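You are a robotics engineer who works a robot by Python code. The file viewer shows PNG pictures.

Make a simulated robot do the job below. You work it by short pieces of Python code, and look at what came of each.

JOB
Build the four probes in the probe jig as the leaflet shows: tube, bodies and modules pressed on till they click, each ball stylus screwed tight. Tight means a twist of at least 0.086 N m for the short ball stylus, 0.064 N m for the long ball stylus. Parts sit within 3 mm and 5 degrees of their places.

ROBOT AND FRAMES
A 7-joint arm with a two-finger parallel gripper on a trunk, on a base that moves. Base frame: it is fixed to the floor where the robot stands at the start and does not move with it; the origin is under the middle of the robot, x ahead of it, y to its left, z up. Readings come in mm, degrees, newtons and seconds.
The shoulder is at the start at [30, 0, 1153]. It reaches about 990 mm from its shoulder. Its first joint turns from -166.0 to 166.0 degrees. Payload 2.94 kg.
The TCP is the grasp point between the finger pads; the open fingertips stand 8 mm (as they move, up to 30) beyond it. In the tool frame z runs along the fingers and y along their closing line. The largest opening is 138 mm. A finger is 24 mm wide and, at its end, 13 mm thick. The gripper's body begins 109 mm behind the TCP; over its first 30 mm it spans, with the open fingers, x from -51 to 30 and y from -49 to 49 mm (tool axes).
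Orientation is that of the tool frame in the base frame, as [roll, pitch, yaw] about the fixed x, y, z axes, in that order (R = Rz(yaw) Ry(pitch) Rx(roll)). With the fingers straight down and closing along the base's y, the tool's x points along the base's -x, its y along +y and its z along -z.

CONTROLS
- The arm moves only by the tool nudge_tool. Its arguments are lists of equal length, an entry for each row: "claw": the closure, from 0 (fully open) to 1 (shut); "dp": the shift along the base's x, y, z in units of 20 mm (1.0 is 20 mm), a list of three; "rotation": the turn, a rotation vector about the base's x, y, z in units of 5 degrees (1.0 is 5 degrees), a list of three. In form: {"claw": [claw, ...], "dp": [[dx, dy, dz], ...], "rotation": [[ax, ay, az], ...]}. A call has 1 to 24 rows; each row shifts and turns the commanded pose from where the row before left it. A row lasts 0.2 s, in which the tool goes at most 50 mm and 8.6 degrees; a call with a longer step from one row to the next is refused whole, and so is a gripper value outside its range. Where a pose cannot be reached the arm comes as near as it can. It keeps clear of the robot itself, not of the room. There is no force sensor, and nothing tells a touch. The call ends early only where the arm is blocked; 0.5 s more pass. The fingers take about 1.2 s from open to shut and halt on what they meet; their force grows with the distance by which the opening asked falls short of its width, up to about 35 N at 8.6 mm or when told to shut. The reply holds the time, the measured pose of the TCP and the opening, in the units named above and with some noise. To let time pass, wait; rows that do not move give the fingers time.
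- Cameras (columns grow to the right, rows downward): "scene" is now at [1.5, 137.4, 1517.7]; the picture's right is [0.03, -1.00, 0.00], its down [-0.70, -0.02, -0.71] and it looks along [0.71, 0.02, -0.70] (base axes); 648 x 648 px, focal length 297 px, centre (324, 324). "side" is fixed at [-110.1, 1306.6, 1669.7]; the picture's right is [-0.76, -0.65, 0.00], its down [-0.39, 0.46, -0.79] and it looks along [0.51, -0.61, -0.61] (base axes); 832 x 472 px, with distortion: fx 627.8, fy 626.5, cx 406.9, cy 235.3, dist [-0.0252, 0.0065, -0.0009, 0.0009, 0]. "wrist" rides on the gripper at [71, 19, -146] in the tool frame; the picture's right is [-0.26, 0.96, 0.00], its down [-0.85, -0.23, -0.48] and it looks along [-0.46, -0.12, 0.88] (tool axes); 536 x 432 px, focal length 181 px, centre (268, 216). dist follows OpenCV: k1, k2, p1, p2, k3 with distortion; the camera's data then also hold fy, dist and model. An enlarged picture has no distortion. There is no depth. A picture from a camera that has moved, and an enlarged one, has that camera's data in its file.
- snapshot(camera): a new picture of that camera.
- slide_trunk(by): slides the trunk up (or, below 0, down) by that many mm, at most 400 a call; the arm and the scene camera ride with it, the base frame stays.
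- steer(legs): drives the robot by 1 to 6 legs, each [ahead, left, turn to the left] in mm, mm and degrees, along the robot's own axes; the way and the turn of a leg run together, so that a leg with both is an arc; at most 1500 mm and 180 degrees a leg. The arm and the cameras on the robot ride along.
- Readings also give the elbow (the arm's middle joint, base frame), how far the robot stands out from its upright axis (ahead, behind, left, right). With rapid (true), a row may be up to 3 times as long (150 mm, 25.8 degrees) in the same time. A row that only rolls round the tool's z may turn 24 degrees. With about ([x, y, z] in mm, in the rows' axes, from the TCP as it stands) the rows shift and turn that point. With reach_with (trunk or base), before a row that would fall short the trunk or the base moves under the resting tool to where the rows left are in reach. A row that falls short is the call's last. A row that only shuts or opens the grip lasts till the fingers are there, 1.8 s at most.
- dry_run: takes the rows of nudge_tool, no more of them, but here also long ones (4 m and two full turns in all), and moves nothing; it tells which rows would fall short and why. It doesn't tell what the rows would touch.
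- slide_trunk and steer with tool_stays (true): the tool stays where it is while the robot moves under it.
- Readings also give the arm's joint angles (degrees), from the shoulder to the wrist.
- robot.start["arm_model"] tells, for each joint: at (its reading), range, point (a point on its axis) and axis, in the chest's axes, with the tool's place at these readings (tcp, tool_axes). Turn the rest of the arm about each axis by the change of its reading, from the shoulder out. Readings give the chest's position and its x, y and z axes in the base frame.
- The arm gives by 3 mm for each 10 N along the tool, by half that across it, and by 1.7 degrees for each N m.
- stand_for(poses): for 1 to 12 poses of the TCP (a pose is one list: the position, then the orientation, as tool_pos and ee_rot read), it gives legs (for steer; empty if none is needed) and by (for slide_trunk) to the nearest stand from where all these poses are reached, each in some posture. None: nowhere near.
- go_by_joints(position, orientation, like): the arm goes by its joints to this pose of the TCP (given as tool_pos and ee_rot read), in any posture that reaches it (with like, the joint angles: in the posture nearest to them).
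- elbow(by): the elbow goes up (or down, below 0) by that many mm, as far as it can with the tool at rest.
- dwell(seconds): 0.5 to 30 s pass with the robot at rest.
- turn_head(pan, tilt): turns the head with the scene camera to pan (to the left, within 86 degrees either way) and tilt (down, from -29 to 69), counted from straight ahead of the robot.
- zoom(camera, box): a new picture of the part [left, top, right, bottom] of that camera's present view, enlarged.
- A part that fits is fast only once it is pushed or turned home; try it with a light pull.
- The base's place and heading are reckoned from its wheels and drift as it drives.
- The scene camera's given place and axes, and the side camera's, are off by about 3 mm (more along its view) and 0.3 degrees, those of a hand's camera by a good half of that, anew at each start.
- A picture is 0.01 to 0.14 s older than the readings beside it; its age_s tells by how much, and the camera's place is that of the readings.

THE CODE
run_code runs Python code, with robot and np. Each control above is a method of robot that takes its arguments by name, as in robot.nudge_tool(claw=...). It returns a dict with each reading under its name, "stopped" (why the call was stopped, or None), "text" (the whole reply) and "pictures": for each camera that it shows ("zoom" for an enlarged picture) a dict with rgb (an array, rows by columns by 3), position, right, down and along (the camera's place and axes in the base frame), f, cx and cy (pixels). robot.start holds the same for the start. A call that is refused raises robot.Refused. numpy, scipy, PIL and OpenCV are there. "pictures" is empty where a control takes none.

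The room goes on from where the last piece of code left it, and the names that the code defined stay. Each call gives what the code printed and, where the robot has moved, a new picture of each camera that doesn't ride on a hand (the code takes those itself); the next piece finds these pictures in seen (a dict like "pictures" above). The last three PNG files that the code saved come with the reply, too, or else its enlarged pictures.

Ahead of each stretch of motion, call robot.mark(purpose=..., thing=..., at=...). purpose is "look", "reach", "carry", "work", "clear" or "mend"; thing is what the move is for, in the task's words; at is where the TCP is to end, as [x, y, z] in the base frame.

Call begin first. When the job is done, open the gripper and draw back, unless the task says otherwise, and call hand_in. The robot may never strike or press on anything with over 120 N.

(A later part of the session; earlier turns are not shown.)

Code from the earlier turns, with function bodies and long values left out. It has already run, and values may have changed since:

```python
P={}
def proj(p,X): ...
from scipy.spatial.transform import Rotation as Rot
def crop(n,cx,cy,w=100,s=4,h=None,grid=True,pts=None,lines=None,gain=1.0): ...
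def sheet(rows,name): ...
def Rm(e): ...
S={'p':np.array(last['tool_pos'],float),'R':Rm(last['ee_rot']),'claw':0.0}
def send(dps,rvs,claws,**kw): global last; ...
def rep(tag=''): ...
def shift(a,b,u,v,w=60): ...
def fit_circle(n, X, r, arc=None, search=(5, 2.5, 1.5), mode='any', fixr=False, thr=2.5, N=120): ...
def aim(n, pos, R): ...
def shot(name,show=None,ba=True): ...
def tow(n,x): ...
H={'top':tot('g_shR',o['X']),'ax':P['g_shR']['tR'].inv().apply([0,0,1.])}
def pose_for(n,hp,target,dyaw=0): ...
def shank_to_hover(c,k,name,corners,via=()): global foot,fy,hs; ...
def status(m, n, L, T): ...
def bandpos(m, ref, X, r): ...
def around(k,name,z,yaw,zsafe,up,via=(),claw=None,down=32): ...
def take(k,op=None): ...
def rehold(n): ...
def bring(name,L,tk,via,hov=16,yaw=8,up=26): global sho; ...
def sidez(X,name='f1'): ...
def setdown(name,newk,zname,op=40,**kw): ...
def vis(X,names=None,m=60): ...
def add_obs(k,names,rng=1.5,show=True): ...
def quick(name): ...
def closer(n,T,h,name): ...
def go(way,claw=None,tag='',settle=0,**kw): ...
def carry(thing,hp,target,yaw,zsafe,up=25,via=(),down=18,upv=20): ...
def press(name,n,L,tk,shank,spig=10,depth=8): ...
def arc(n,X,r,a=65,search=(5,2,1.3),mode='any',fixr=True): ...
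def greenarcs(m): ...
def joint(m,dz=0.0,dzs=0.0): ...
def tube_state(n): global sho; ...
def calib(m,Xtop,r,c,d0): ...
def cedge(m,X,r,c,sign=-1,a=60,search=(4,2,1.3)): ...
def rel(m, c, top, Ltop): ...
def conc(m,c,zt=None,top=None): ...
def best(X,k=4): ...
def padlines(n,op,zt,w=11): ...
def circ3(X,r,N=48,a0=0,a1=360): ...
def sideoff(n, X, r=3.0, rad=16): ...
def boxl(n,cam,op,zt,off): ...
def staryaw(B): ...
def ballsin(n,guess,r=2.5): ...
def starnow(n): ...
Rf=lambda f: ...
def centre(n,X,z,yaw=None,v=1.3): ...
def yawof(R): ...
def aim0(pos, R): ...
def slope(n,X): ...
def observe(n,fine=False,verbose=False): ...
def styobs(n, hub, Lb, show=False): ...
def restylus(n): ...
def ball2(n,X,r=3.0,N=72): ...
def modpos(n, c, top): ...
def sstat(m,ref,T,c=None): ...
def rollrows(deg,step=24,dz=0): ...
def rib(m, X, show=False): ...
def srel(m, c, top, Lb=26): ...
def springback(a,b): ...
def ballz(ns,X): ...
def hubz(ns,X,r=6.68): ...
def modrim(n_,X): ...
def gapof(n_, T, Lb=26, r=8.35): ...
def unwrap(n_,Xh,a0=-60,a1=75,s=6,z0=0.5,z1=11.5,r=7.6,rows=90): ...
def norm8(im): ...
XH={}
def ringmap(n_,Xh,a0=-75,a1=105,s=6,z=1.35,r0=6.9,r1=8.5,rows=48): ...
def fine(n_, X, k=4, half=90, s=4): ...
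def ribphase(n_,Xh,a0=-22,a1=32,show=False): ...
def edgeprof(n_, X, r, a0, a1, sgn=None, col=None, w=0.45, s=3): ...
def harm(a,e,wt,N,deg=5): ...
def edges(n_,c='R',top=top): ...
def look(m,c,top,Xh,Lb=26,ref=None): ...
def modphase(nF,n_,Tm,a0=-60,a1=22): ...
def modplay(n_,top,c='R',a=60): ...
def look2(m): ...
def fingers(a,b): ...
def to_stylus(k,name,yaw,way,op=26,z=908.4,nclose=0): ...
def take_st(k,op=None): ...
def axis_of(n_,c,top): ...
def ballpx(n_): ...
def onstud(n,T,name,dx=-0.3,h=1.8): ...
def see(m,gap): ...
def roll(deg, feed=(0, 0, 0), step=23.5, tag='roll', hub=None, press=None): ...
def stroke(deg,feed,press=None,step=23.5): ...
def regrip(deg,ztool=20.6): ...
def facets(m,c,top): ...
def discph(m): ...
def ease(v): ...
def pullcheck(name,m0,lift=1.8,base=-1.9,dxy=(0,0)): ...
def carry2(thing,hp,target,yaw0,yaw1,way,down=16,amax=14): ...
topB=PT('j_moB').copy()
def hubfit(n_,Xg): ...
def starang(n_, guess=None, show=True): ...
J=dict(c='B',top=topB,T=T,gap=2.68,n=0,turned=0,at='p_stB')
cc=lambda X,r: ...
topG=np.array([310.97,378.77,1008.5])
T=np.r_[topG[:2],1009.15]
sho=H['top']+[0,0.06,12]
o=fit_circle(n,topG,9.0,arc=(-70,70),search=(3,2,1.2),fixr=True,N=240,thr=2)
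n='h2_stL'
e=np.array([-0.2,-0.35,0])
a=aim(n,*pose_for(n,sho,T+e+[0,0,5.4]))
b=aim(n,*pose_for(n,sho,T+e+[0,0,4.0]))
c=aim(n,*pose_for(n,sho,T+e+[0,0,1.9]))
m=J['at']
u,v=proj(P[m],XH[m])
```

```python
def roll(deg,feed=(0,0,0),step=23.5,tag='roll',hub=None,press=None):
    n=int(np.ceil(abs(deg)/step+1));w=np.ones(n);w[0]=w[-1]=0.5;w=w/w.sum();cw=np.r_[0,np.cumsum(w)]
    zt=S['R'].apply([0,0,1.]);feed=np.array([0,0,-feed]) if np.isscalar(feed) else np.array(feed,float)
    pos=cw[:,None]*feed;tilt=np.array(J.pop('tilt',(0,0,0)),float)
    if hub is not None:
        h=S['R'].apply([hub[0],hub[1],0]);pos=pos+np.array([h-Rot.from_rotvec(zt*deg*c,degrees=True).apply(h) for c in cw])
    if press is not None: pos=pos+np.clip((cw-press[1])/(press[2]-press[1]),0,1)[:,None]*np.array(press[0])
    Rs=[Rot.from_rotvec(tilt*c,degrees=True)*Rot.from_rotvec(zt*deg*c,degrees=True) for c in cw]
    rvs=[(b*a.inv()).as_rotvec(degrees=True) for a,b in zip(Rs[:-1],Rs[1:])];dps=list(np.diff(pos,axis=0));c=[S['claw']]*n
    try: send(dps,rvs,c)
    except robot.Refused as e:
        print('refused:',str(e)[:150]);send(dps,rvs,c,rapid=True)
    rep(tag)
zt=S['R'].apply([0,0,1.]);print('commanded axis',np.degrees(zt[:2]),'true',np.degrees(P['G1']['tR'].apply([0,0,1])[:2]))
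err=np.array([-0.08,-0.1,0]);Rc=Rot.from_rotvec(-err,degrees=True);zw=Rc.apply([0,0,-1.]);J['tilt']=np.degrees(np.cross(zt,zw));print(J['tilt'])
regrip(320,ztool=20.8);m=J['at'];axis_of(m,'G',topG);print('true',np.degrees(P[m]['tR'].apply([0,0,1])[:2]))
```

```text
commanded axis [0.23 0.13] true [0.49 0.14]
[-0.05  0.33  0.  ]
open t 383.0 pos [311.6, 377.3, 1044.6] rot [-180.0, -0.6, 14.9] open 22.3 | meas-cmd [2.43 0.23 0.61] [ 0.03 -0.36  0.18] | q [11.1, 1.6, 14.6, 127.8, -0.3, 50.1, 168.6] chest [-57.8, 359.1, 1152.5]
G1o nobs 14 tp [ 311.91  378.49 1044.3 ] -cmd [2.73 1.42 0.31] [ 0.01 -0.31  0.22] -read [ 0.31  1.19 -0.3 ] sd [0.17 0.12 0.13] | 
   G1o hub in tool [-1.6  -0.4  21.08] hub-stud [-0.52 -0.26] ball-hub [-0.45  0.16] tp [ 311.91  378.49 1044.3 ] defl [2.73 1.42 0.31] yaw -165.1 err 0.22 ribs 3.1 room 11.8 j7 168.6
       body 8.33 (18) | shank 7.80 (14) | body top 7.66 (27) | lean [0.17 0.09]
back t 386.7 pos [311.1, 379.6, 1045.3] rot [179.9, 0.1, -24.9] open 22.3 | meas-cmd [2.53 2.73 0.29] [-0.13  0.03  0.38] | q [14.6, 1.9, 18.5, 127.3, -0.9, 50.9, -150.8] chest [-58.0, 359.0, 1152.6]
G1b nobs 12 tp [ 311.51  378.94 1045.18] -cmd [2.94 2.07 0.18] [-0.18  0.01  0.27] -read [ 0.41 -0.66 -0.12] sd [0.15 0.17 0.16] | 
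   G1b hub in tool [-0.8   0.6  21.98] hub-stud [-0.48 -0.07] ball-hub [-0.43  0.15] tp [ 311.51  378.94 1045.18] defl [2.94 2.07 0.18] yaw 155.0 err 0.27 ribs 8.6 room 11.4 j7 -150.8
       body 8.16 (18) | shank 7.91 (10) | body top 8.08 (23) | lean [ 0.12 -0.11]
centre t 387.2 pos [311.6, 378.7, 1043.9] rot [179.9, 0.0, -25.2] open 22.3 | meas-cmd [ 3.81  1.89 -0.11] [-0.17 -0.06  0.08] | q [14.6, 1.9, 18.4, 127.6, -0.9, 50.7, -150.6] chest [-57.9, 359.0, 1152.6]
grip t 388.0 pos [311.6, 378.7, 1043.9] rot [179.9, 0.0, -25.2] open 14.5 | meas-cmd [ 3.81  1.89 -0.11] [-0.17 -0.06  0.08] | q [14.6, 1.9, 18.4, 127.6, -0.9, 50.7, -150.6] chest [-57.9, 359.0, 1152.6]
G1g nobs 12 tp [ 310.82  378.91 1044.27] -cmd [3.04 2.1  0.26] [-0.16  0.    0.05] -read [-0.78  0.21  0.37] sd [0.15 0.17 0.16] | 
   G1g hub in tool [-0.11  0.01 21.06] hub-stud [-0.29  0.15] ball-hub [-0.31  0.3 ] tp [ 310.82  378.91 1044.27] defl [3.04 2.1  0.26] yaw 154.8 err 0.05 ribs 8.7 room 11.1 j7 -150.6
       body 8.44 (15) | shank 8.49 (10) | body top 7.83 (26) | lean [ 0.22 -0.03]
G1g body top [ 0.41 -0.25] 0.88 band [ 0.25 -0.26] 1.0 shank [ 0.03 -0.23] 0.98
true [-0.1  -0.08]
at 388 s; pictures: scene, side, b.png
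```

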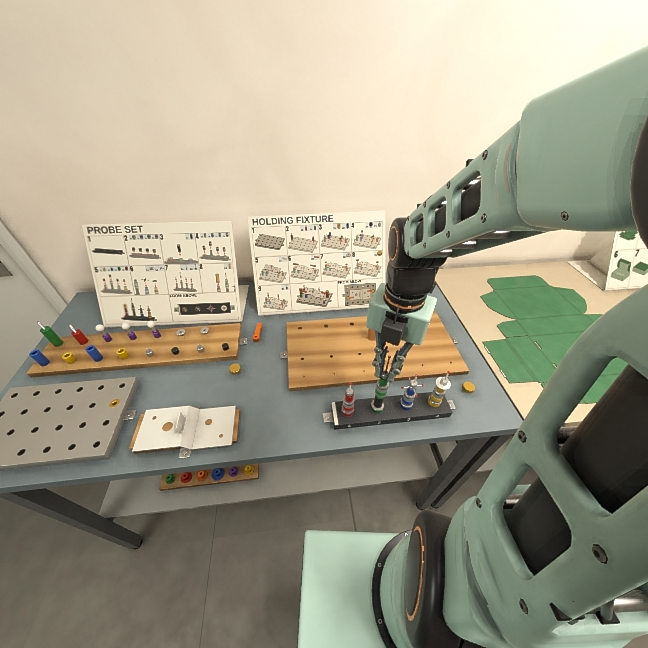

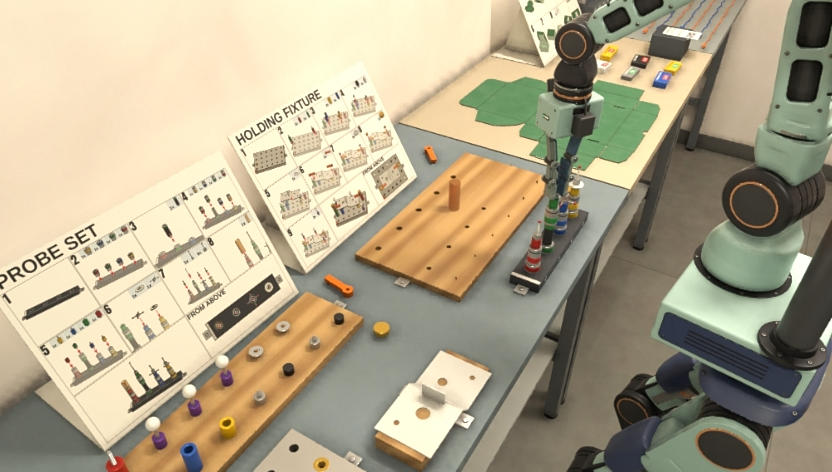

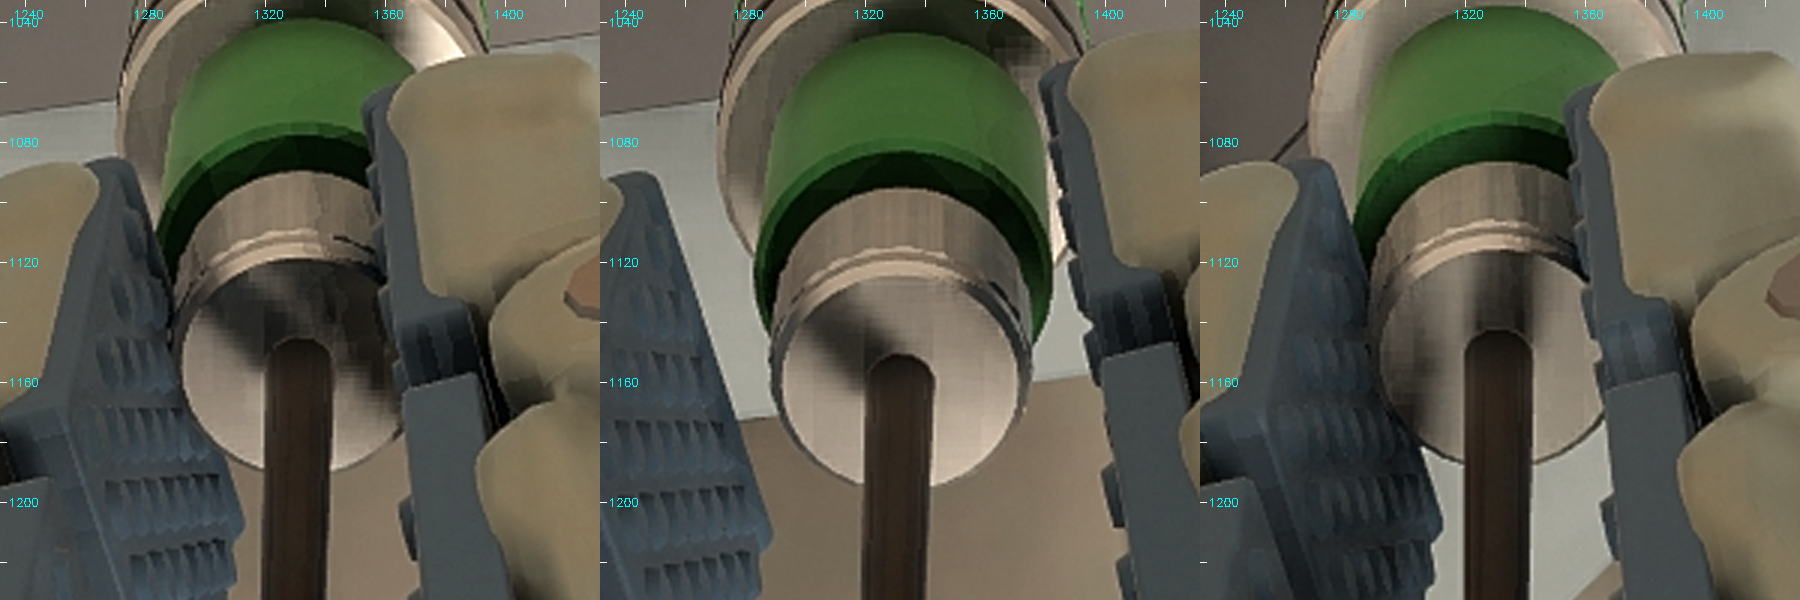

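```python
sidez(topG+[0,0,10]);u,v=proj(P['f1'],topG);P['sG1']=P['f1'];sheet([[crop('f1',u,v-25,150,6)]],'b.png')
for m in ['p_stB','B1','B1o','B1b','B1g','B2b','B3b','B4b']:
    print(m,'hub',((XH[m] if m in XH else tow(m,[0,0,20.7]))-topB)[:2].round(2),end=' ');axis_of(m,'B',topB)
for m in ['p_stL','G1','G1o','G1b','G1g']:
    print(m,'hub',(XH[m]-topG).round(2),end=' ');axis_of(m,'G',topG)
    o=fit_circle(m,np.r_[XH[m][:2],topG[2]],9.0,arc=(-70,70),search=(3,2,1.2),fixr=True,N=240,thr=2);print('     rim',(o['X']-topG).round(2),round(o['frac'],2))
```

```text
p_stB hub [-0.66  0.31] p_stB body top [-0.47  0.08] 0.9 band [-0.42  0.06] 0.94 shank [-0.43  0.07] 1.0
B1 hub [-0.04 -0.12] B1 body top [-0.05 -0.05] 0.91 band [-0.15 -0.  ] 1.0 shank [-0.3   0.02] 1.0
B1o hub [-0.34 -0.1 ] B1o body top [-0.18 -0.05] 0.85 band [-0.21 -0.02] 1.0 shank [-0.3   0.03] 0.98
B1b hub [-0.27  0.  ] B1b body top [-0.18 -0.08] 0.9 band [-0.23 -0.02] 1.0 shank [-0.3   0.05] 1.0
B1g hub [-0.02  0.37] B1g body top [-0.01  0.14] 0.89 band [-0.15  0.12] 1.0 shank [-0.26  0.14] 1.0
B2b hub [ 0.24 -0.16] B2b body top [ 0.05 -0.29] 0.84 band [ 0.   -0.25] 1.0 shank [-0.06 -0.17] 1.0
B3b hub [-0.01 -0.4 ] B3b body top [ 0.03 -0.32] 0.95 band [ 0.01 -0.28] 1.0 shank [-0.04 -0.2 ] 0.98
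B4b hub [ 0.15 -0.28] B4b body top [ 0.1  -0.25] 0.96 band [ 0.05 -0.2 ] 1.0 shank [-0.01 -0.12] 0.96
p_stL hub [-0.37  0.28 15.33] p_stL body top [0.25 0.01] 0.82 band [ 0.17 -0.06] 1.0 shank [ 0.08 -0.12] 0.96
     rim [-0.1   0.19  0.  ] 0.69
G1 hub [ 0.67 -0.45 14.71] G1 body top [ 1.31 -0.41] 0.96 band [ 0.92 -0.38] 1.0 shank [ 0.09 -0.4 ] 0.94
     rim [ 0.87 -0.38  0.  ] 0.7
G1o hub [-0.52 -0.26 14.71] G1o body top [ 0.27 -0.36] 0.94 band [ 0.17 -0.37] 1.0 shank [ 0.   -0.47] 0.96
     rim [-0.22 -0.3   0.  ] 0.97
G1b hub [-0.48 -0.07 14.71] G1b body top [ 0.24 -0.42] 0.94 band [ 0.15 -0.37] 1.0 shank [ 0.03 -0.26] 0.9
     rim [-0.19 -0.16  0.  ] 0.96
G1g hub [-0.29  0.15 14.71] G1g body top [ 0.41 -0.25] 0.88 band [ 0.25 -0.26] 1.0 shank [ 0.03 -0.23] 0.98
     rim [-0.01  0.03  0.  ] 0.71
at 388 s; pictures: f1.png, b.png
```

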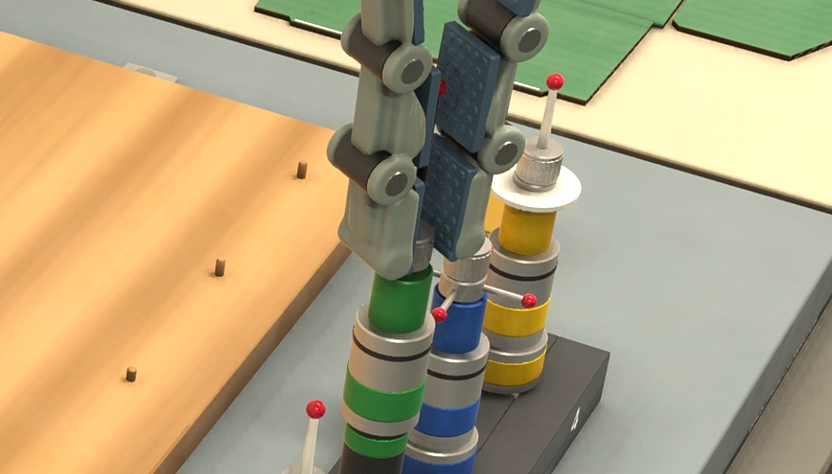

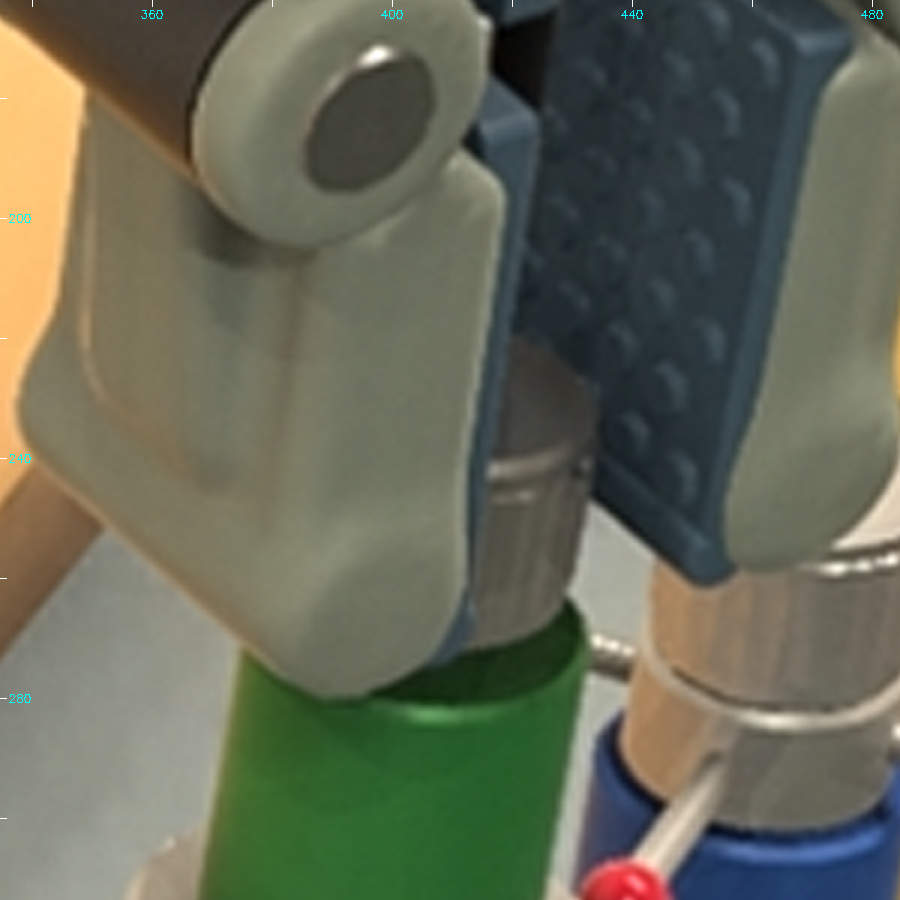

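```python
sidez(topB-[0,0,30]);
for nm,(u,v,w) in dict(rim=(365,168,8),modside=(388,185,8),modfoot=(362,205,9),ring=(350,232,12),band=(342,268,14),tube=(338,322,14),shank=(325,445,14),blue=(415,347,14),yel=(470,250,14)).items():
    print(nm,shift('sp','f1',u,v,w))
sheet([[crop('sp',355,190,150,5),crop('f1',355,190,150,5)]],'b.png')
```

```text
rim [-0.35 12.97]
modside [0.17 0.37]
modfoot [ 2.96 -0.79]
ring [-2.6  -0.97]
band [-1.83 -0.98]
tube [-2.32 -0.75]
shank [-1.68 -0.75]
blue [-0.01 -0.1 ]
yel [0.   0.03]
at 388 s; pictures: f1.png, b.png
```

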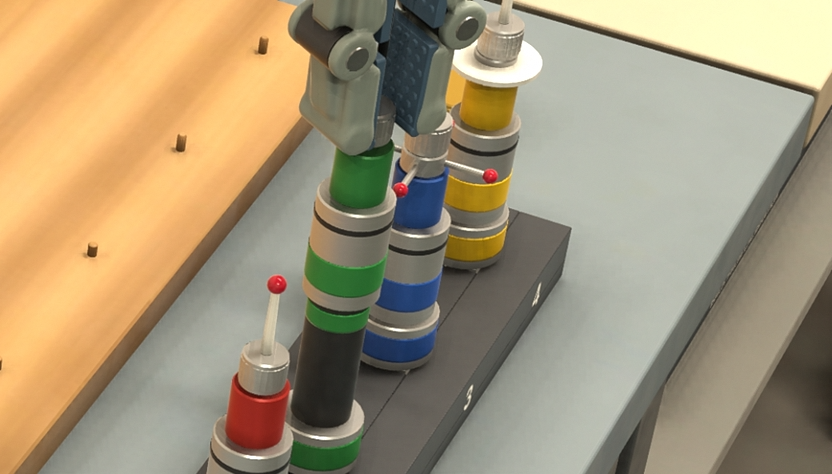

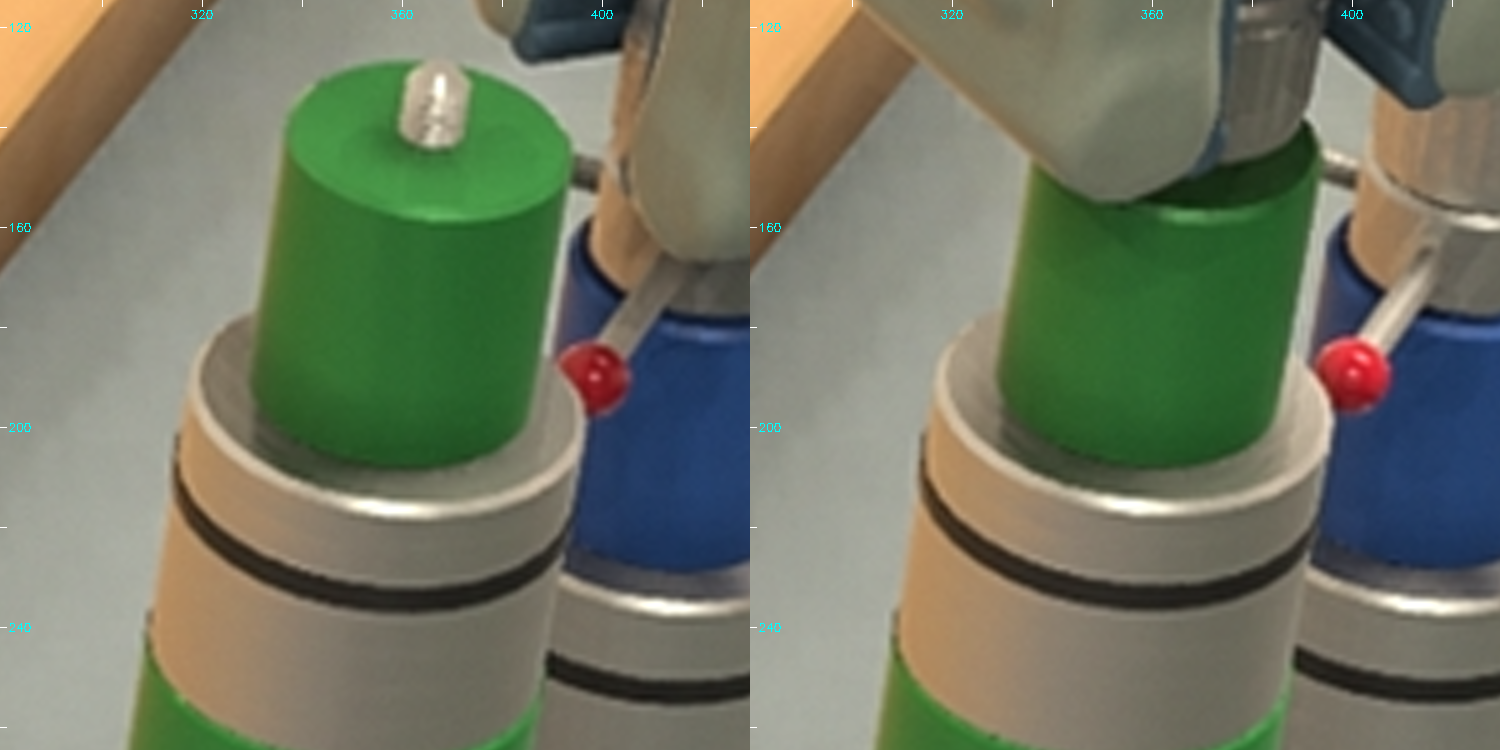

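```python
J['defl']=[np.array([2.94,2.07,0.18]),np.array([3.04,2.1,0.26])];J['T'][:2]+=[-0.2,-0.05]
stroke(319,(-0.1,0.2,-1.4));m=J['at'];axis_of(m,'G',topG)
u,v=proj(P[m],XH[m]);sheet([[crop(q,u,v-20,200,3,gain=1.1) for q in ['G1',m]]],'b.png')
```

```text
screw t 391.5 pos [310.3, 378.7, 1044.4] rot [-180.0, 0.1, 15.6] open 14.5 | meas-cmd [2.61 1.69 1.79] [-0.11 -0.   -0.12] | q [4.6, 2.0, 8.2, 127.5, -0.4, 50.6, 168.2] chest [-58.1, 359.0, 1152.6]
G2 nobs 14 tp [ 310.9   378.95 1043.6 ] -cmd [3.21 1.94 0.99] [-0.13  0.01 -0.19] -read [ 0.6   0.25 -0.8 ] sd [0.16 0.12 0.13] | 
   G2 hub in tool [-0.05  0.06 21.01] hub-stud [0.06 0.13] ball-hub [-0.21 -0.02] tp [ 310.9   378.95 1043.6 ] defl [3.21 1.94 0.99] yaw -164.5 err -0.19 ribs 8.5 room 7.1 j7 168.2
       body 6.43 (22) | shank 6.46 (12) | body top 6.10 (24) | lean [0.35 0.51]
   sank 0.67, gap by pitch 1.44, turned 639
G2 body top [0.42 0.31] 0.99 band [0.22 0.11] 1.0 shank [-0.12 -0.4 ] 0.96
at 391 s; pictures: scene, side, b.png
```

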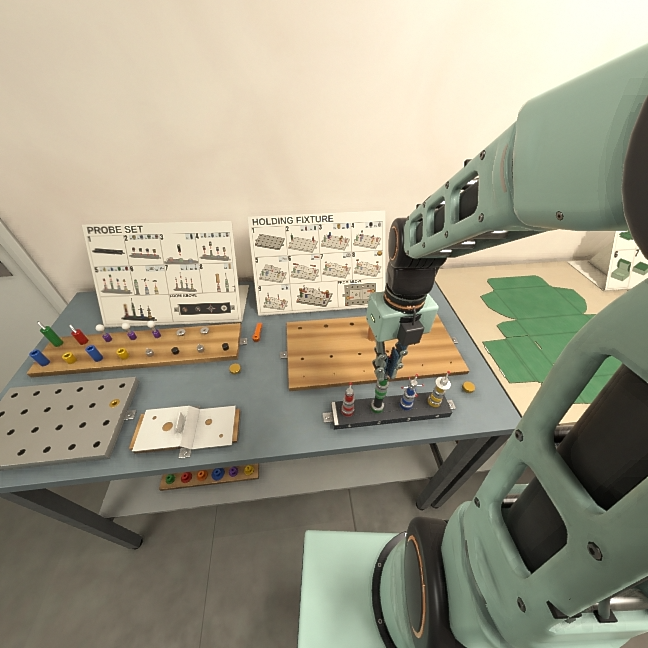

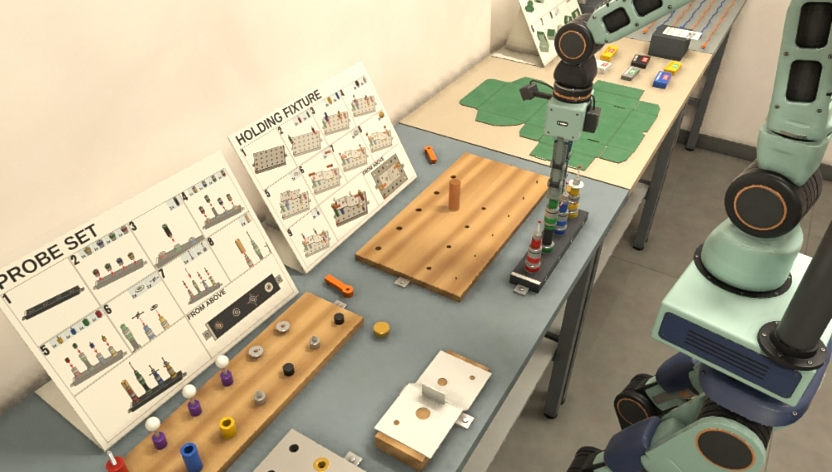

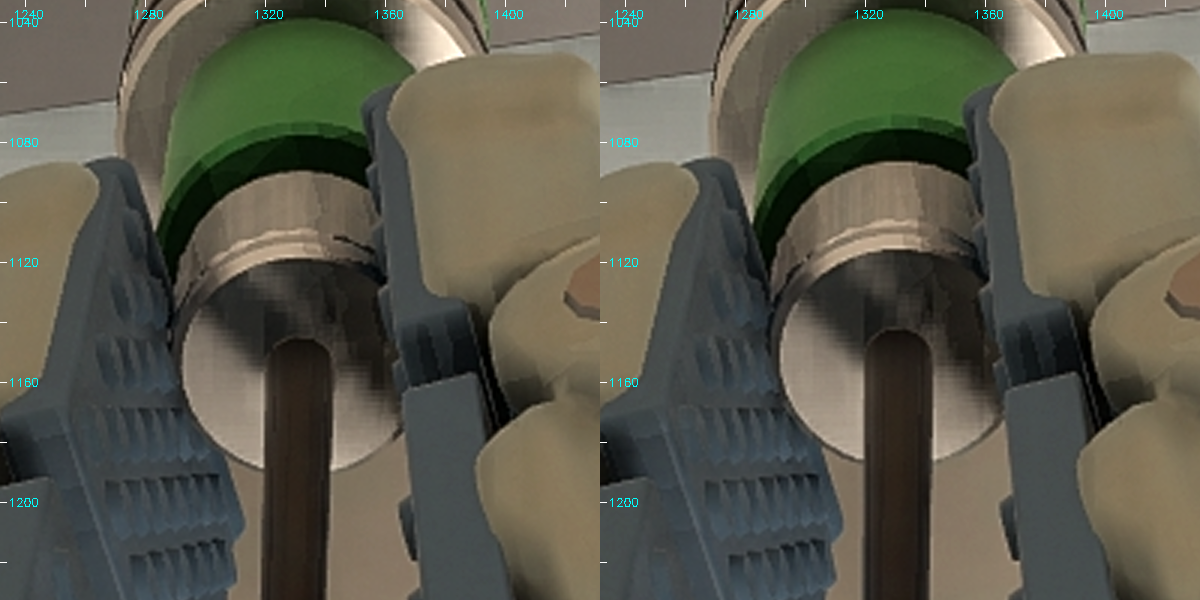

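```python
regrip(319,ztool=20.8)
for m in ['G1o','G1b','G2','G2o','G2b','G2g']:
    print(m,'hub',(XH[m]-topG).round(2),end=' ');axis_of(m,'G',topG)
    o=fit_circle(m,np.r_[XH[m][:2],topG[2]],9.0,arc=(-70,70),search=(3,2,1.2),fixr=True,N=240,thr=2);print('     rim',(o['X']-topG).round(2),round(o['frac'],2),'hub-rim',(XH[m]-o['X'])[:2].round(2))
```

```text
open t 392.0 pos [310.0, 378.9, 1044.8] rot [179.9, 0.0, 15.7] open 22.1 | meas-cmd [2.31 1.89 2.19] [-0.18 -0.13 -0.02] | q [4.6, 1.8, 8.3, 127.6, -0.4, 50.6, 168.1] chest [-58.1, 359.1, 1152.6]
G2o nobs 14 tp [ 310.43  379.21 1043.93] -cmd [2.74 2.2  1.32] [-0.17 -0.13 -0.04] -read [ 0.43  0.31 -0.87] sd [0.17 0.12 0.13] | 
   G2o hub in tool [ 0.91  0.37 21.34] hub-stud [0.65 0.34] ball-hub [-0.04 -0.17] tp [ 310.43  379.21 1043.93] defl [2.74 2.2  1.32] yaw -164.3 err -0.04 ribs 5.1 room 10.6 j7 168.1
       body 7.02 (16) | shank 7.09 (8) | body top 7.07 (16) | lean [ 0.46 -0.85]
back t 395.5 pos [311.1, 378.1, 1042.6] rot [179.8, -0.1, -24.7] open 22.1 | meas-cmd [ 3.32  1.46 -0.57] [-0.3  -0.11  0.58] | q [9.8, 2.1, 13.7, 127.6, -1.0, 50.5, -150.9] chest [-57.9, 359.0, 1152.6]
G2b nobs 12 tp [ 311.18  378.8  1042.36] -cmd [ 3.4   2.16 -0.8 ] [-0.37  0.02  0.52] -read [ 0.08  0.7  -0.24] sd [0.15 0.17 0.15] | 
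   G2b hub in tool [-0.23  0.73 19.78] hub-stud [-0.14 -0.59] ball-hub [ 0.06 -0.54] tp [ 311.18  378.8  1042.36] defl [ 3.4   2.16 -0.8 ] yaw 155.2 err 0.52 ribs 12.2 room 8.0 j7 -150.9
       body 7.18 (19) | shank 6.85 (11) | body top 7.02 (19) | lean [ 0.13 -0.12]
grip t 396.2 pos [311.0, 378.1, 1042.6] rot [179.7, 0.0, -25.2] open 14.2 | meas-cmd [ 3.22  1.46 -0.57] [-0.35  0.03  0.08] | q [9.7, 2.1, 13.7, 127.6, -1.0, 50.4, -150.4] chest [-57.9, 359.0, 1152.6]
G2g nobs 12 tp [ 311.14  378.73 1042.25] -cmd [ 3.36  2.09 -0.92] [-0.35  0.02  0.1 ] -read [ 0.14  0.63 -0.35] sd [0.15 0.17 0.15] | 
   G2g hub in tool [-0.22  0.11 19.66] hub-stud [ 0.08 -0.1 ] ball-hub [ 0.24 -0.27] tp [ 311.14  378.73 1042.25] defl [ 3.36  2.09 -0.92] yaw 154.8 err 0.10 ribs 12.2 room 7.6 j7 -150.4
       body 7.31 (19) | shank 6.58 (19) | body top 7.40 (23) | lean [0.21 0.05]
G1o hub [-0.52 -0.26 14.71] G1o body top [ 0.27 -0.36] 0.94 band [ 0.17 -0.37] 1.0 shank [ 0.   -0.47] 0.96
     rim [-0.22 -0.3   0.  ] 0.97 hub-rim [-0.3   0.03]
G1b hub [-0.48 -0.07 14.71] G1b body top [ 0.24 -0.42] 0.94 band [ 0.15 -0.37] 1.0 shank [ 0.03 -0.26] 0.9
     rim [-0.19 -0.16  0.  ] 0.96 hub-rim [-0.29  0.1 ]
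G2 hub [-0.14  0.08 14.09] G2 body top [0.42 0.31] 0.99 band [0.22 0.11] 1.0 shank [-0.12 -0.4 ] 0.96
     rim [0.06 0.21 0.  ] 0.72 hub-rim [-0.2  -0.13]
G2o hub [ 0.45  0.29 14.09] G2o body top [ 0.55 -1.96] 0.99 band [ 0.3  -1.51] 1.0 shank [-0.16 -0.66] 0.92
     rim [0.35 0.25 0.  ] 0.2 hub-rim [0.1  0.04]
G2b hub [-0.34 -0.64 14.09] G2b body top [ 0.02 -0.4 ] 0.99 band [-0.1  -0.36] 1.0 shank [-0.23 -0.25] 0.94
     rim [-0.2  -0.51  0.  ] 0.87 hub-rim [-0.14 -0.13]
G2g hub [-0.12 -0.15 14.09] G2g body top [ 0.18 -0.06] 0.92 band [ 0.02 -0.11] 1.0 shank [-0.19 -0.15] 0.94
     rim [ 0.02 -0.08  0.  ] 0.71 hub-rim [-0.14 -0.07]
at 396 s; pictures: scene, side, b.png
```

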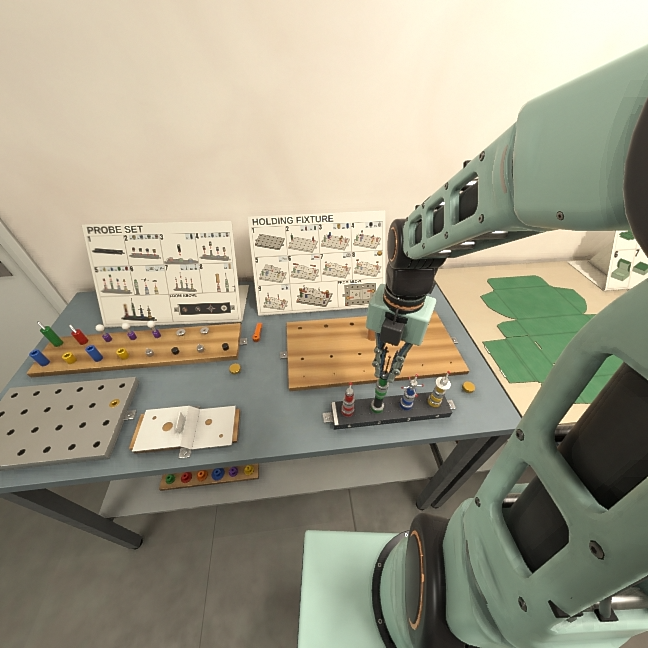

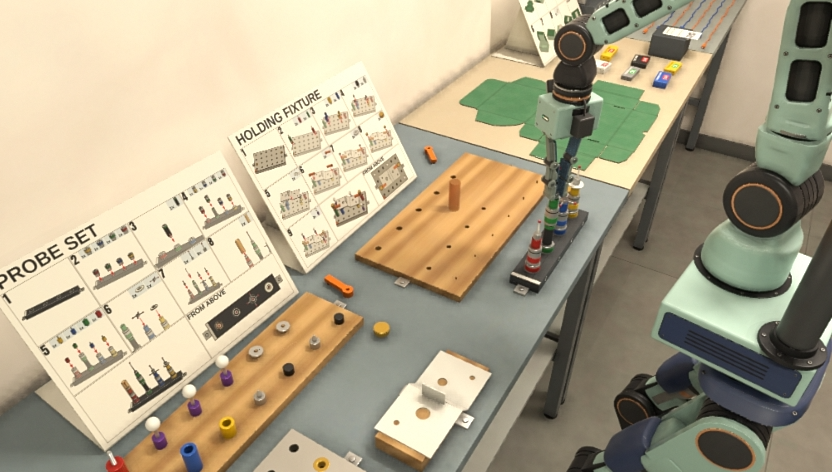

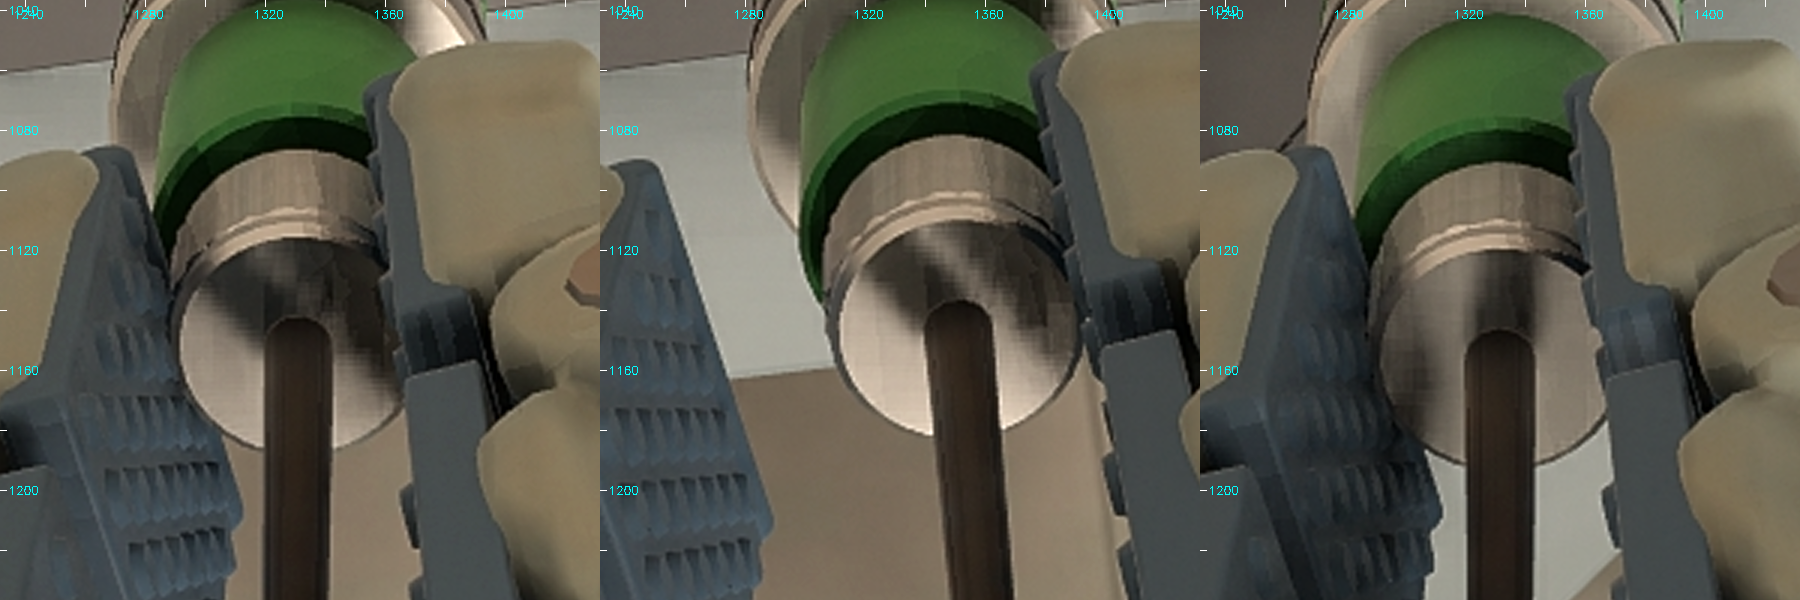

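```python
stroke(319,(-0.1,0.0,-0.9));m=J['at'];axis_of(m,'G',topG)
regrip(319,ztool=20.8)
for m in ['G3','G3o','G3b','G3g']:
    print(m,'hub',(XH[m]-topG).round(2),end=' ');axis_of(m,'G',topG)
    o=fit_circle(m,np.r_[XH[m][:2],topG[2]],9.0,arc=(-70,70),search=(3,2,1.2),fixr=True,N=240,thr=2);print('     rim',(o['X']-topG).round(2),round(o['frac'],2),'hub-rim',(XH[m]-o['X'])[:2].round(2))
```

```text
screw t 399.6 pos [311.0, 377.8, 1041.3] rot [179.9, -0.2, 15.8] open 14.2 | meas-cmd [ 3.32  1.16 -0.97] [-0.12 -0.32  0.08] | q [0.5, 2.0, 4.0, 127.8, -0.3, 50.0, 167.8] chest [-58.1, 359.0, 1152.6]
G3 nobs 14 tp [ 310.97  378.22 1041.58] -cmd [ 3.29  1.58 -0.69] [-0.15 -0.29  0.01] -read [-0.03  0.42  0.28] sd [0.16 0.12 0.13] | 
   G3 hub in tool [-0.18  0.13 19.61] hub-stud [ 0.13 -0.69] ball-hub [ 0.24 -0.26] tp [ 310.97  378.22 1041.58] defl [ 3.29  1.58 -0.69] yaw -164.3 err 0.01 ribs 12.0 room 3.8 j7 167.8
       body 6.56 (18) | shank 7.14 (14) | body top 6.20 (24) | lean [0.17 0.09]
   sank 0.67, gap by pitch 0.82, turned 958
G3 body top [ 0.1  -0.38] 0.95 band [-0.   -0.38] 1.0 shank [-0.17 -0.46] 0.99
open t 400.3 pos [310.8, 379.0, 1040.1] rot [179.8, -0.1, 15.8] open 21.8 | meas-cmd [ 3.12  2.36 -2.17] [-0.25 -0.25  0.08] | q [0.4, 2.0, 4.1, 127.9, -0.3, 49.9, 167.8] chest [-57.8, 359.1, 1152.6]
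G3o nobs 15 tp [ 311.07  379.18 1040.67] -cmd [ 3.39  2.54 -1.59] [-0.2  -0.24  0.05] -read [0.27 0.18 0.57] sd [0.14 0.1  0.12] | 
   G3o hub in tool [-0.49  0.76 18.71] hub-stud [ 0.08 -0.45] ball-hub [ 0.24 -0.21] tp [ 311.07  379.18 1040.67] defl [ 3.39  2.54 -1.59] yaw -164.2 err 0.05 ribs 11.7 room 4.1 j7 167.8
       body 6.41 (18) | shank 7.07 (15) | body top 6.31 (24) | lean [0.13 0.1 ]
back t 403.8 pos [310.5, 377.9, 1040.7] rot [179.9, 0.2, -25.2] open 21.8 | meas-cmd [ 2.86  1.29 -2.19] [-0.09  0.12  0.08] | q [7.0, 2.2, 10.6, 127.7, -0.5, 50.3, -151.0] chest [-58.0, 359.0, 1152.6]
G3b nobs 12 tp [ 310.85  378.34 1041.13] -cmd [ 3.21  1.73 -1.76] [-0.12  0.13  0.15] -read [0.35 0.44 0.43] sd [0.14 0.17 0.15] | 
   G3b hub in tool [ 0.06 -0.05 19.16] hub-stud [ 0.08 -0.38] ball-hub [ 0.31 -0.28] tp [ 310.85  378.34 1041.13] defl [ 3.21  1.73 -1.76] yaw 154.9 err 0.15 ribs 0.5 room 4.4 j7 -151.0
       body 6.26 (17) | shank 6.75 (13) | body top 6.17 (20) | lean [ 0.1  -0.09]
centre t 404.4 pos [310.5, 378.8, 1043.3] rot [179.9, 0.2, -25.1] open 21.8 | meas-cmd [ 2.73  2.06 -0.98] [-0.09  0.12  0.18] | q [7.0, 2.1, 10.7, 127.5, -0.5, 50.6, -151.0] chest [-57.9, 359.0, 1152.6]
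grip t 405.2 pos [310.5, 378.8, 1043.3] rot [179.9, 0.2, -25.1] open 14.6 | meas-cmd [ 2.73  2.06 -0.98] [-0.09  0.12  0.18] | q [7.0, 2.1, 10.7, 127.5, -0.5, 50.6, -151.0] chest [-57.9, 359.0, 1152.6]
G3g nobs 12 tp [ 310.74  379.12 1042.62] -cmd [ 2.97  2.38 -1.67] [-0.1   0.17  0.19] -read [ 0.24  0.32 -0.68] sd [0.15 0.17 0.15] | 
   G3g hub in tool [ 0.51  0.04 20.65] hub-stud [0.32 0.14] ball-hub [ 0.43 -0.03] tp [ 310.74  379.12 1042.62] defl [ 2.97  2.38 -1.67] yaw 154.9 err 0.19 ribs 14.9 room 5.0 j7 -151.0
       body 6.79 (19) | shank 7.15 (9) | body top 7.36 (23) | lean [0.24 0.16]
G3 hub [-0.07 -0.74 13.47] G3 body top [ 0.1  -0.38] 0.95 band [-0.   -0.38] 1.0 shank [-0.17 -0.46] 0.99
     rim [-0.01 -0.58  0.  ] 0.73 hub-rim [-0.06 -0.17]
G3o hub [-0.12 -0.5  13.47] G3o body top [ 0.05 -0.19] 0.98 band [-0.03 -0.25] 1.0 shank [-0.16 -0.35] 0.98
     rim [-0.07 -0.35  0.  ] 1.0 hub-rim [-0.04 -0.15]
G3b hub [-0.12 -0.43 13.47] G3b body top [ 0.03 -0.4 ] 0.99 band [-0.06 -0.36] 1.0 shank [-0.16 -0.27] 0.95
     rim [-0.04 -0.38  0.  ] 0.82 hub-rim [-0.09 -0.06]
G3g hub [ 0.12  0.09 13.47] G3g body top [ 0.22 -0.02] 0.91 band [ 0.07 -0.11] 1.0 shank [-0.16 -0.27] 1.0
     rim [0.19 0.06 0.  ] 0.72 hub-rim [-0.07  0.03]
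at 405 s; pictures: scene, side, b.png
```

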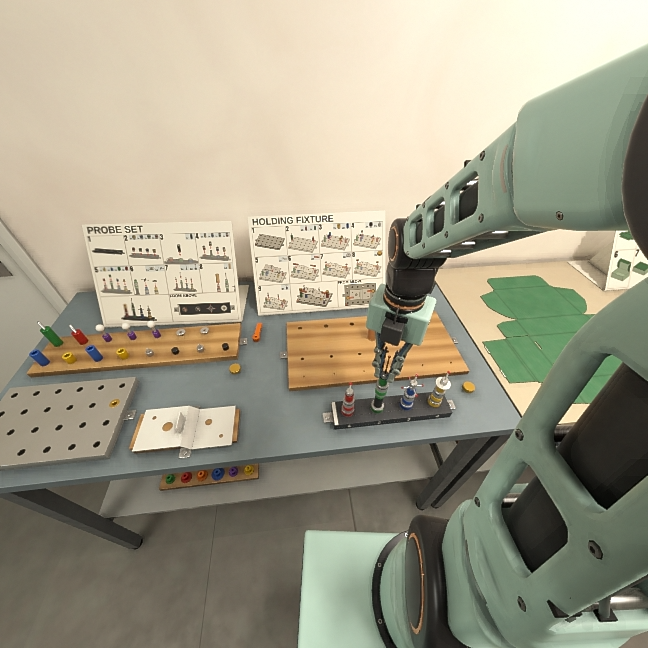

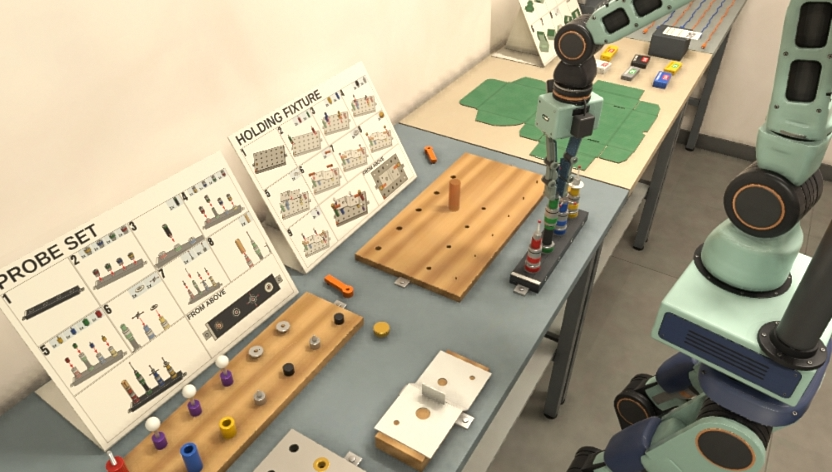

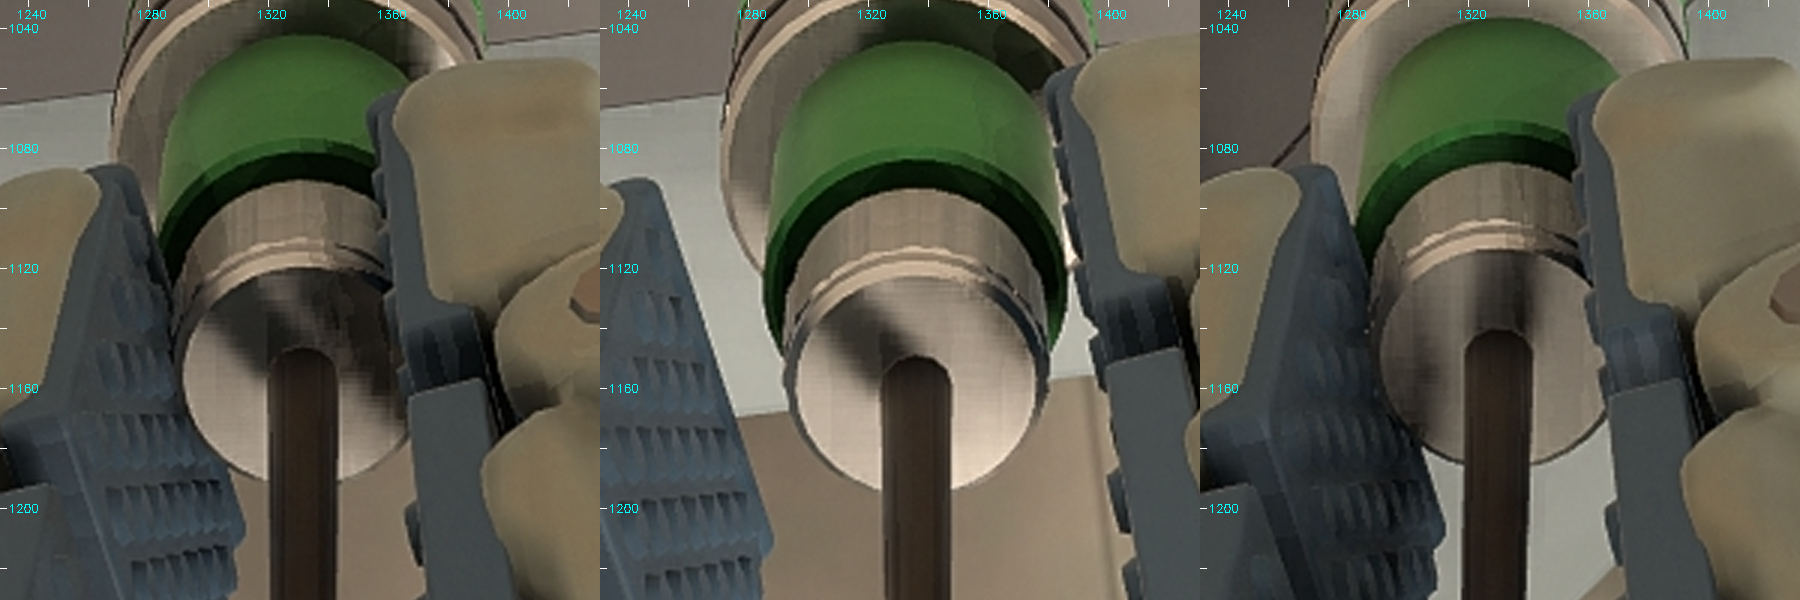

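```python
J['defl']=[np.array([3.3,2.1,-0.9]),np.array([3.1,2.0,-1.6])]
stroke(319,(-0.2,-0.3,-1.1));m=J['at'];axis_of(m,'G',topG)
regrip(285,ztool=20.6)
for m in ['G4','G4o','G4b','G4g']:
    print(m,'hub',(XH[m]-topG).round(2),end=' ');axis_of(m,'G',topG)
    o=fit_circle(m,np.r_[XH[m][:2],topG[2]],9.0,arc=(-70,70),search=(3,2,1.2),fixr=True,N=240,thr=2);print('     rim',(o['X']-topG).round(2),round(o['frac'],2),'hub-rim',(XH[m]-o['X'])[:2].round(2))
```

```text
screw t 408.6 pos [309.2, 377.4, 1041.6] rot [-179.9, -0.2, 15.6] open 14.6 | meas-cmd [ 1.58  1.33 -1.58] [ 0.07 -0.27 -0.12] | q [-1.9, 2.0, 1.4, 127.8, 0.1, 50.1, 167.5] chest [-58.1, 359.0, 1152.6]
G4 nobs 14 tp [ 310.8   378.22 1041.96] -cmd [ 3.18  2.15 -1.22] [ 0.02 -0.3  -0.05] -read [1.6  0.82 0.36] sd [0.16 0.12 0.13] | 
   G4 hub in tool [ 0.59  0.11 20.62] hub-stud [ 0.7  -0.41] ball-hub [0.07 0.02] tp [ 310.8   378.22 1041.96] defl [ 3.18  2.15 -1.22] yaw -164.3 err -0.05 ribs 0.2 room 0.5 j7 167.5
       body 6.58 (15) | shank 7.03 (11) | body top 6.35 (18) | lean [0.62 0.15]
   sank 0.65, gap by pitch 0.20, turned 1277
G4 body top [ 0.83 -0.26] 0.98 band [ 0.51 -0.3 ] 1.0 shank [-0.11 -0.46] 0.95
open t 409.1 pos [312.0, 378.2, 1040.7] rot [-179.8, -0.1, 15.8] open 22.3 | meas-cmd [ 4.38  2.13 -2.48] [ 0.14 -0.14  0.08] | q [-1.9, 2.1, 1.4, 127.8, 0.1, 50.0, 167.2] chest [-57.9, 359.0, 1152.5]
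G4o nobs 15 tp [ 311.41  378.37 1041.01] -cmd [ 3.8   2.29 -2.18] [-0.   -0.16  0.16] -read [-0.59  0.17  0.31] sd [0.14 0.1  0.12] | 
   G4o hub in tool [-0.84 -0.19 19.66] hub-stud [-0.19 -0.37] ball-hub [-0.19 -0.04] tp [ 311.41  378.37 1041.01] defl [ 3.8   2.29 -2.18] yaw -164.1 err 0.16 ribs 0.7 room 0.2 j7 167.2
       body 6.65 (19) | shank 7.08 (10) | body top 6.33 (22) | lean [0.18 0.12]
back t 412.3 pos [311.7, 378.3, 1040.9] rot [179.6, 0.1, -58.9] open 22.3 | meas-cmd [ 4.13  1.63 -2.3 ] [-0.2   0.29  0.38] | q [4.4, 2.4, 7.9, 127.5, -0.4, 50.6, -117.5] chest [-57.9, 359.0, 1152.6]
G4b nobs 15 tp [ 310.94  378.31 1041.16] -cmd [ 3.37  1.64 -2.04] [-0.12  0.35  0.29] -read [-0.76  0.01  0.26] sd [0.11 0.17 0.17] | 
   G4b hub in tool [-0.32 -0.04 19.81] hub-stud [-0.12 -0.13] ball-hub [-0.19 -0.17] tp [ 310.94  378.31 1041.16] defl [ 3.37  1.64 -2.04] yaw 121.0 err 0.29 ribs 1.8 room 14.3 j7 -117.5
       body 6.60 (21) | shank 6.95 (18) | body top 7.03 (22) | lean [ 0.03 -0.16]
grip t 413.0 pos [311.7, 378.2, 1040.8] rot [179.7, 0.1, -59.3] open 14.0 | meas-cmd [ 4.13  1.53 -2.4 ] [-0.15  0.21 -0.02] | q [4.4, 2.4, 7.9, 127.5, -0.4, 50.6, -117.0] chest [-57.9, 359.0, 1152.6]
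G4g nobs 15 tp [ 310.96  378.19 1041.12] -cmd [ 3.39  1.52 -2.07] [-0.1   0.38 -0.04] -read [-0.74 -0.01  0.32] sd [0.11 0.17 0.17] | 
   G4g hub in tool [-0.34  0.14 19.78] hub-stud [-0.26 -0.31] ball-hub [-0.2  -0.19] tp [ 310.96  378.19 1041.12] defl [ 3.39  1.52 -2.07] yaw 120.7 err -0.04 ribs 0.9 room 14.8 j7 -117.0
       body 6.51 (18) | shank 7.08 (14) | body top 6.93 (24) | lean [ 0.01 -0.21]
G4 hub [ 0.5  -0.46 12.85] G4 body top [ 0.83 -0.26] 0.98 band [ 0.51 -0.3 ] 1.0 shank [-0.11 -0.46] 0.95
     rim [ 0.61 -0.35  0.  ] 0.71 hub-rim [-0.11 -0.11]
G4o hub [-0.39 -0.42 12.85] G4o body top [ 0.09 -0.31] 0.96 band [-0.01 -0.34] 1.0 shank [-0.19 -0.45] 0.95
     rim [-0.24 -0.36  0.  ] 0.97 hub-rim [-0.15 -0.06]
G4b hub [-0.32 -0.18 12.85] G4b body top [-0.01 -0.47] 0.99 band [-0.07 -0.4 ] 1.0 shank [-0.1  -0.24] 0.96
     rim [-0.19 -0.29  0.  ] 1.0 hub-rim [-0.13  0.12]
G4g hub [-0.46 -0.36 12.85] G4g body top [-0.06 -0.57] 0.9 band [-0.12 -0.49] 1.0 shank [-0.13 -0.28] 0.99
     rim [-0.28 -0.42  0.  ] 0.77 hub-rim [-0.18  0.05]
at 413 s; pictures: scene, side, b.png
```

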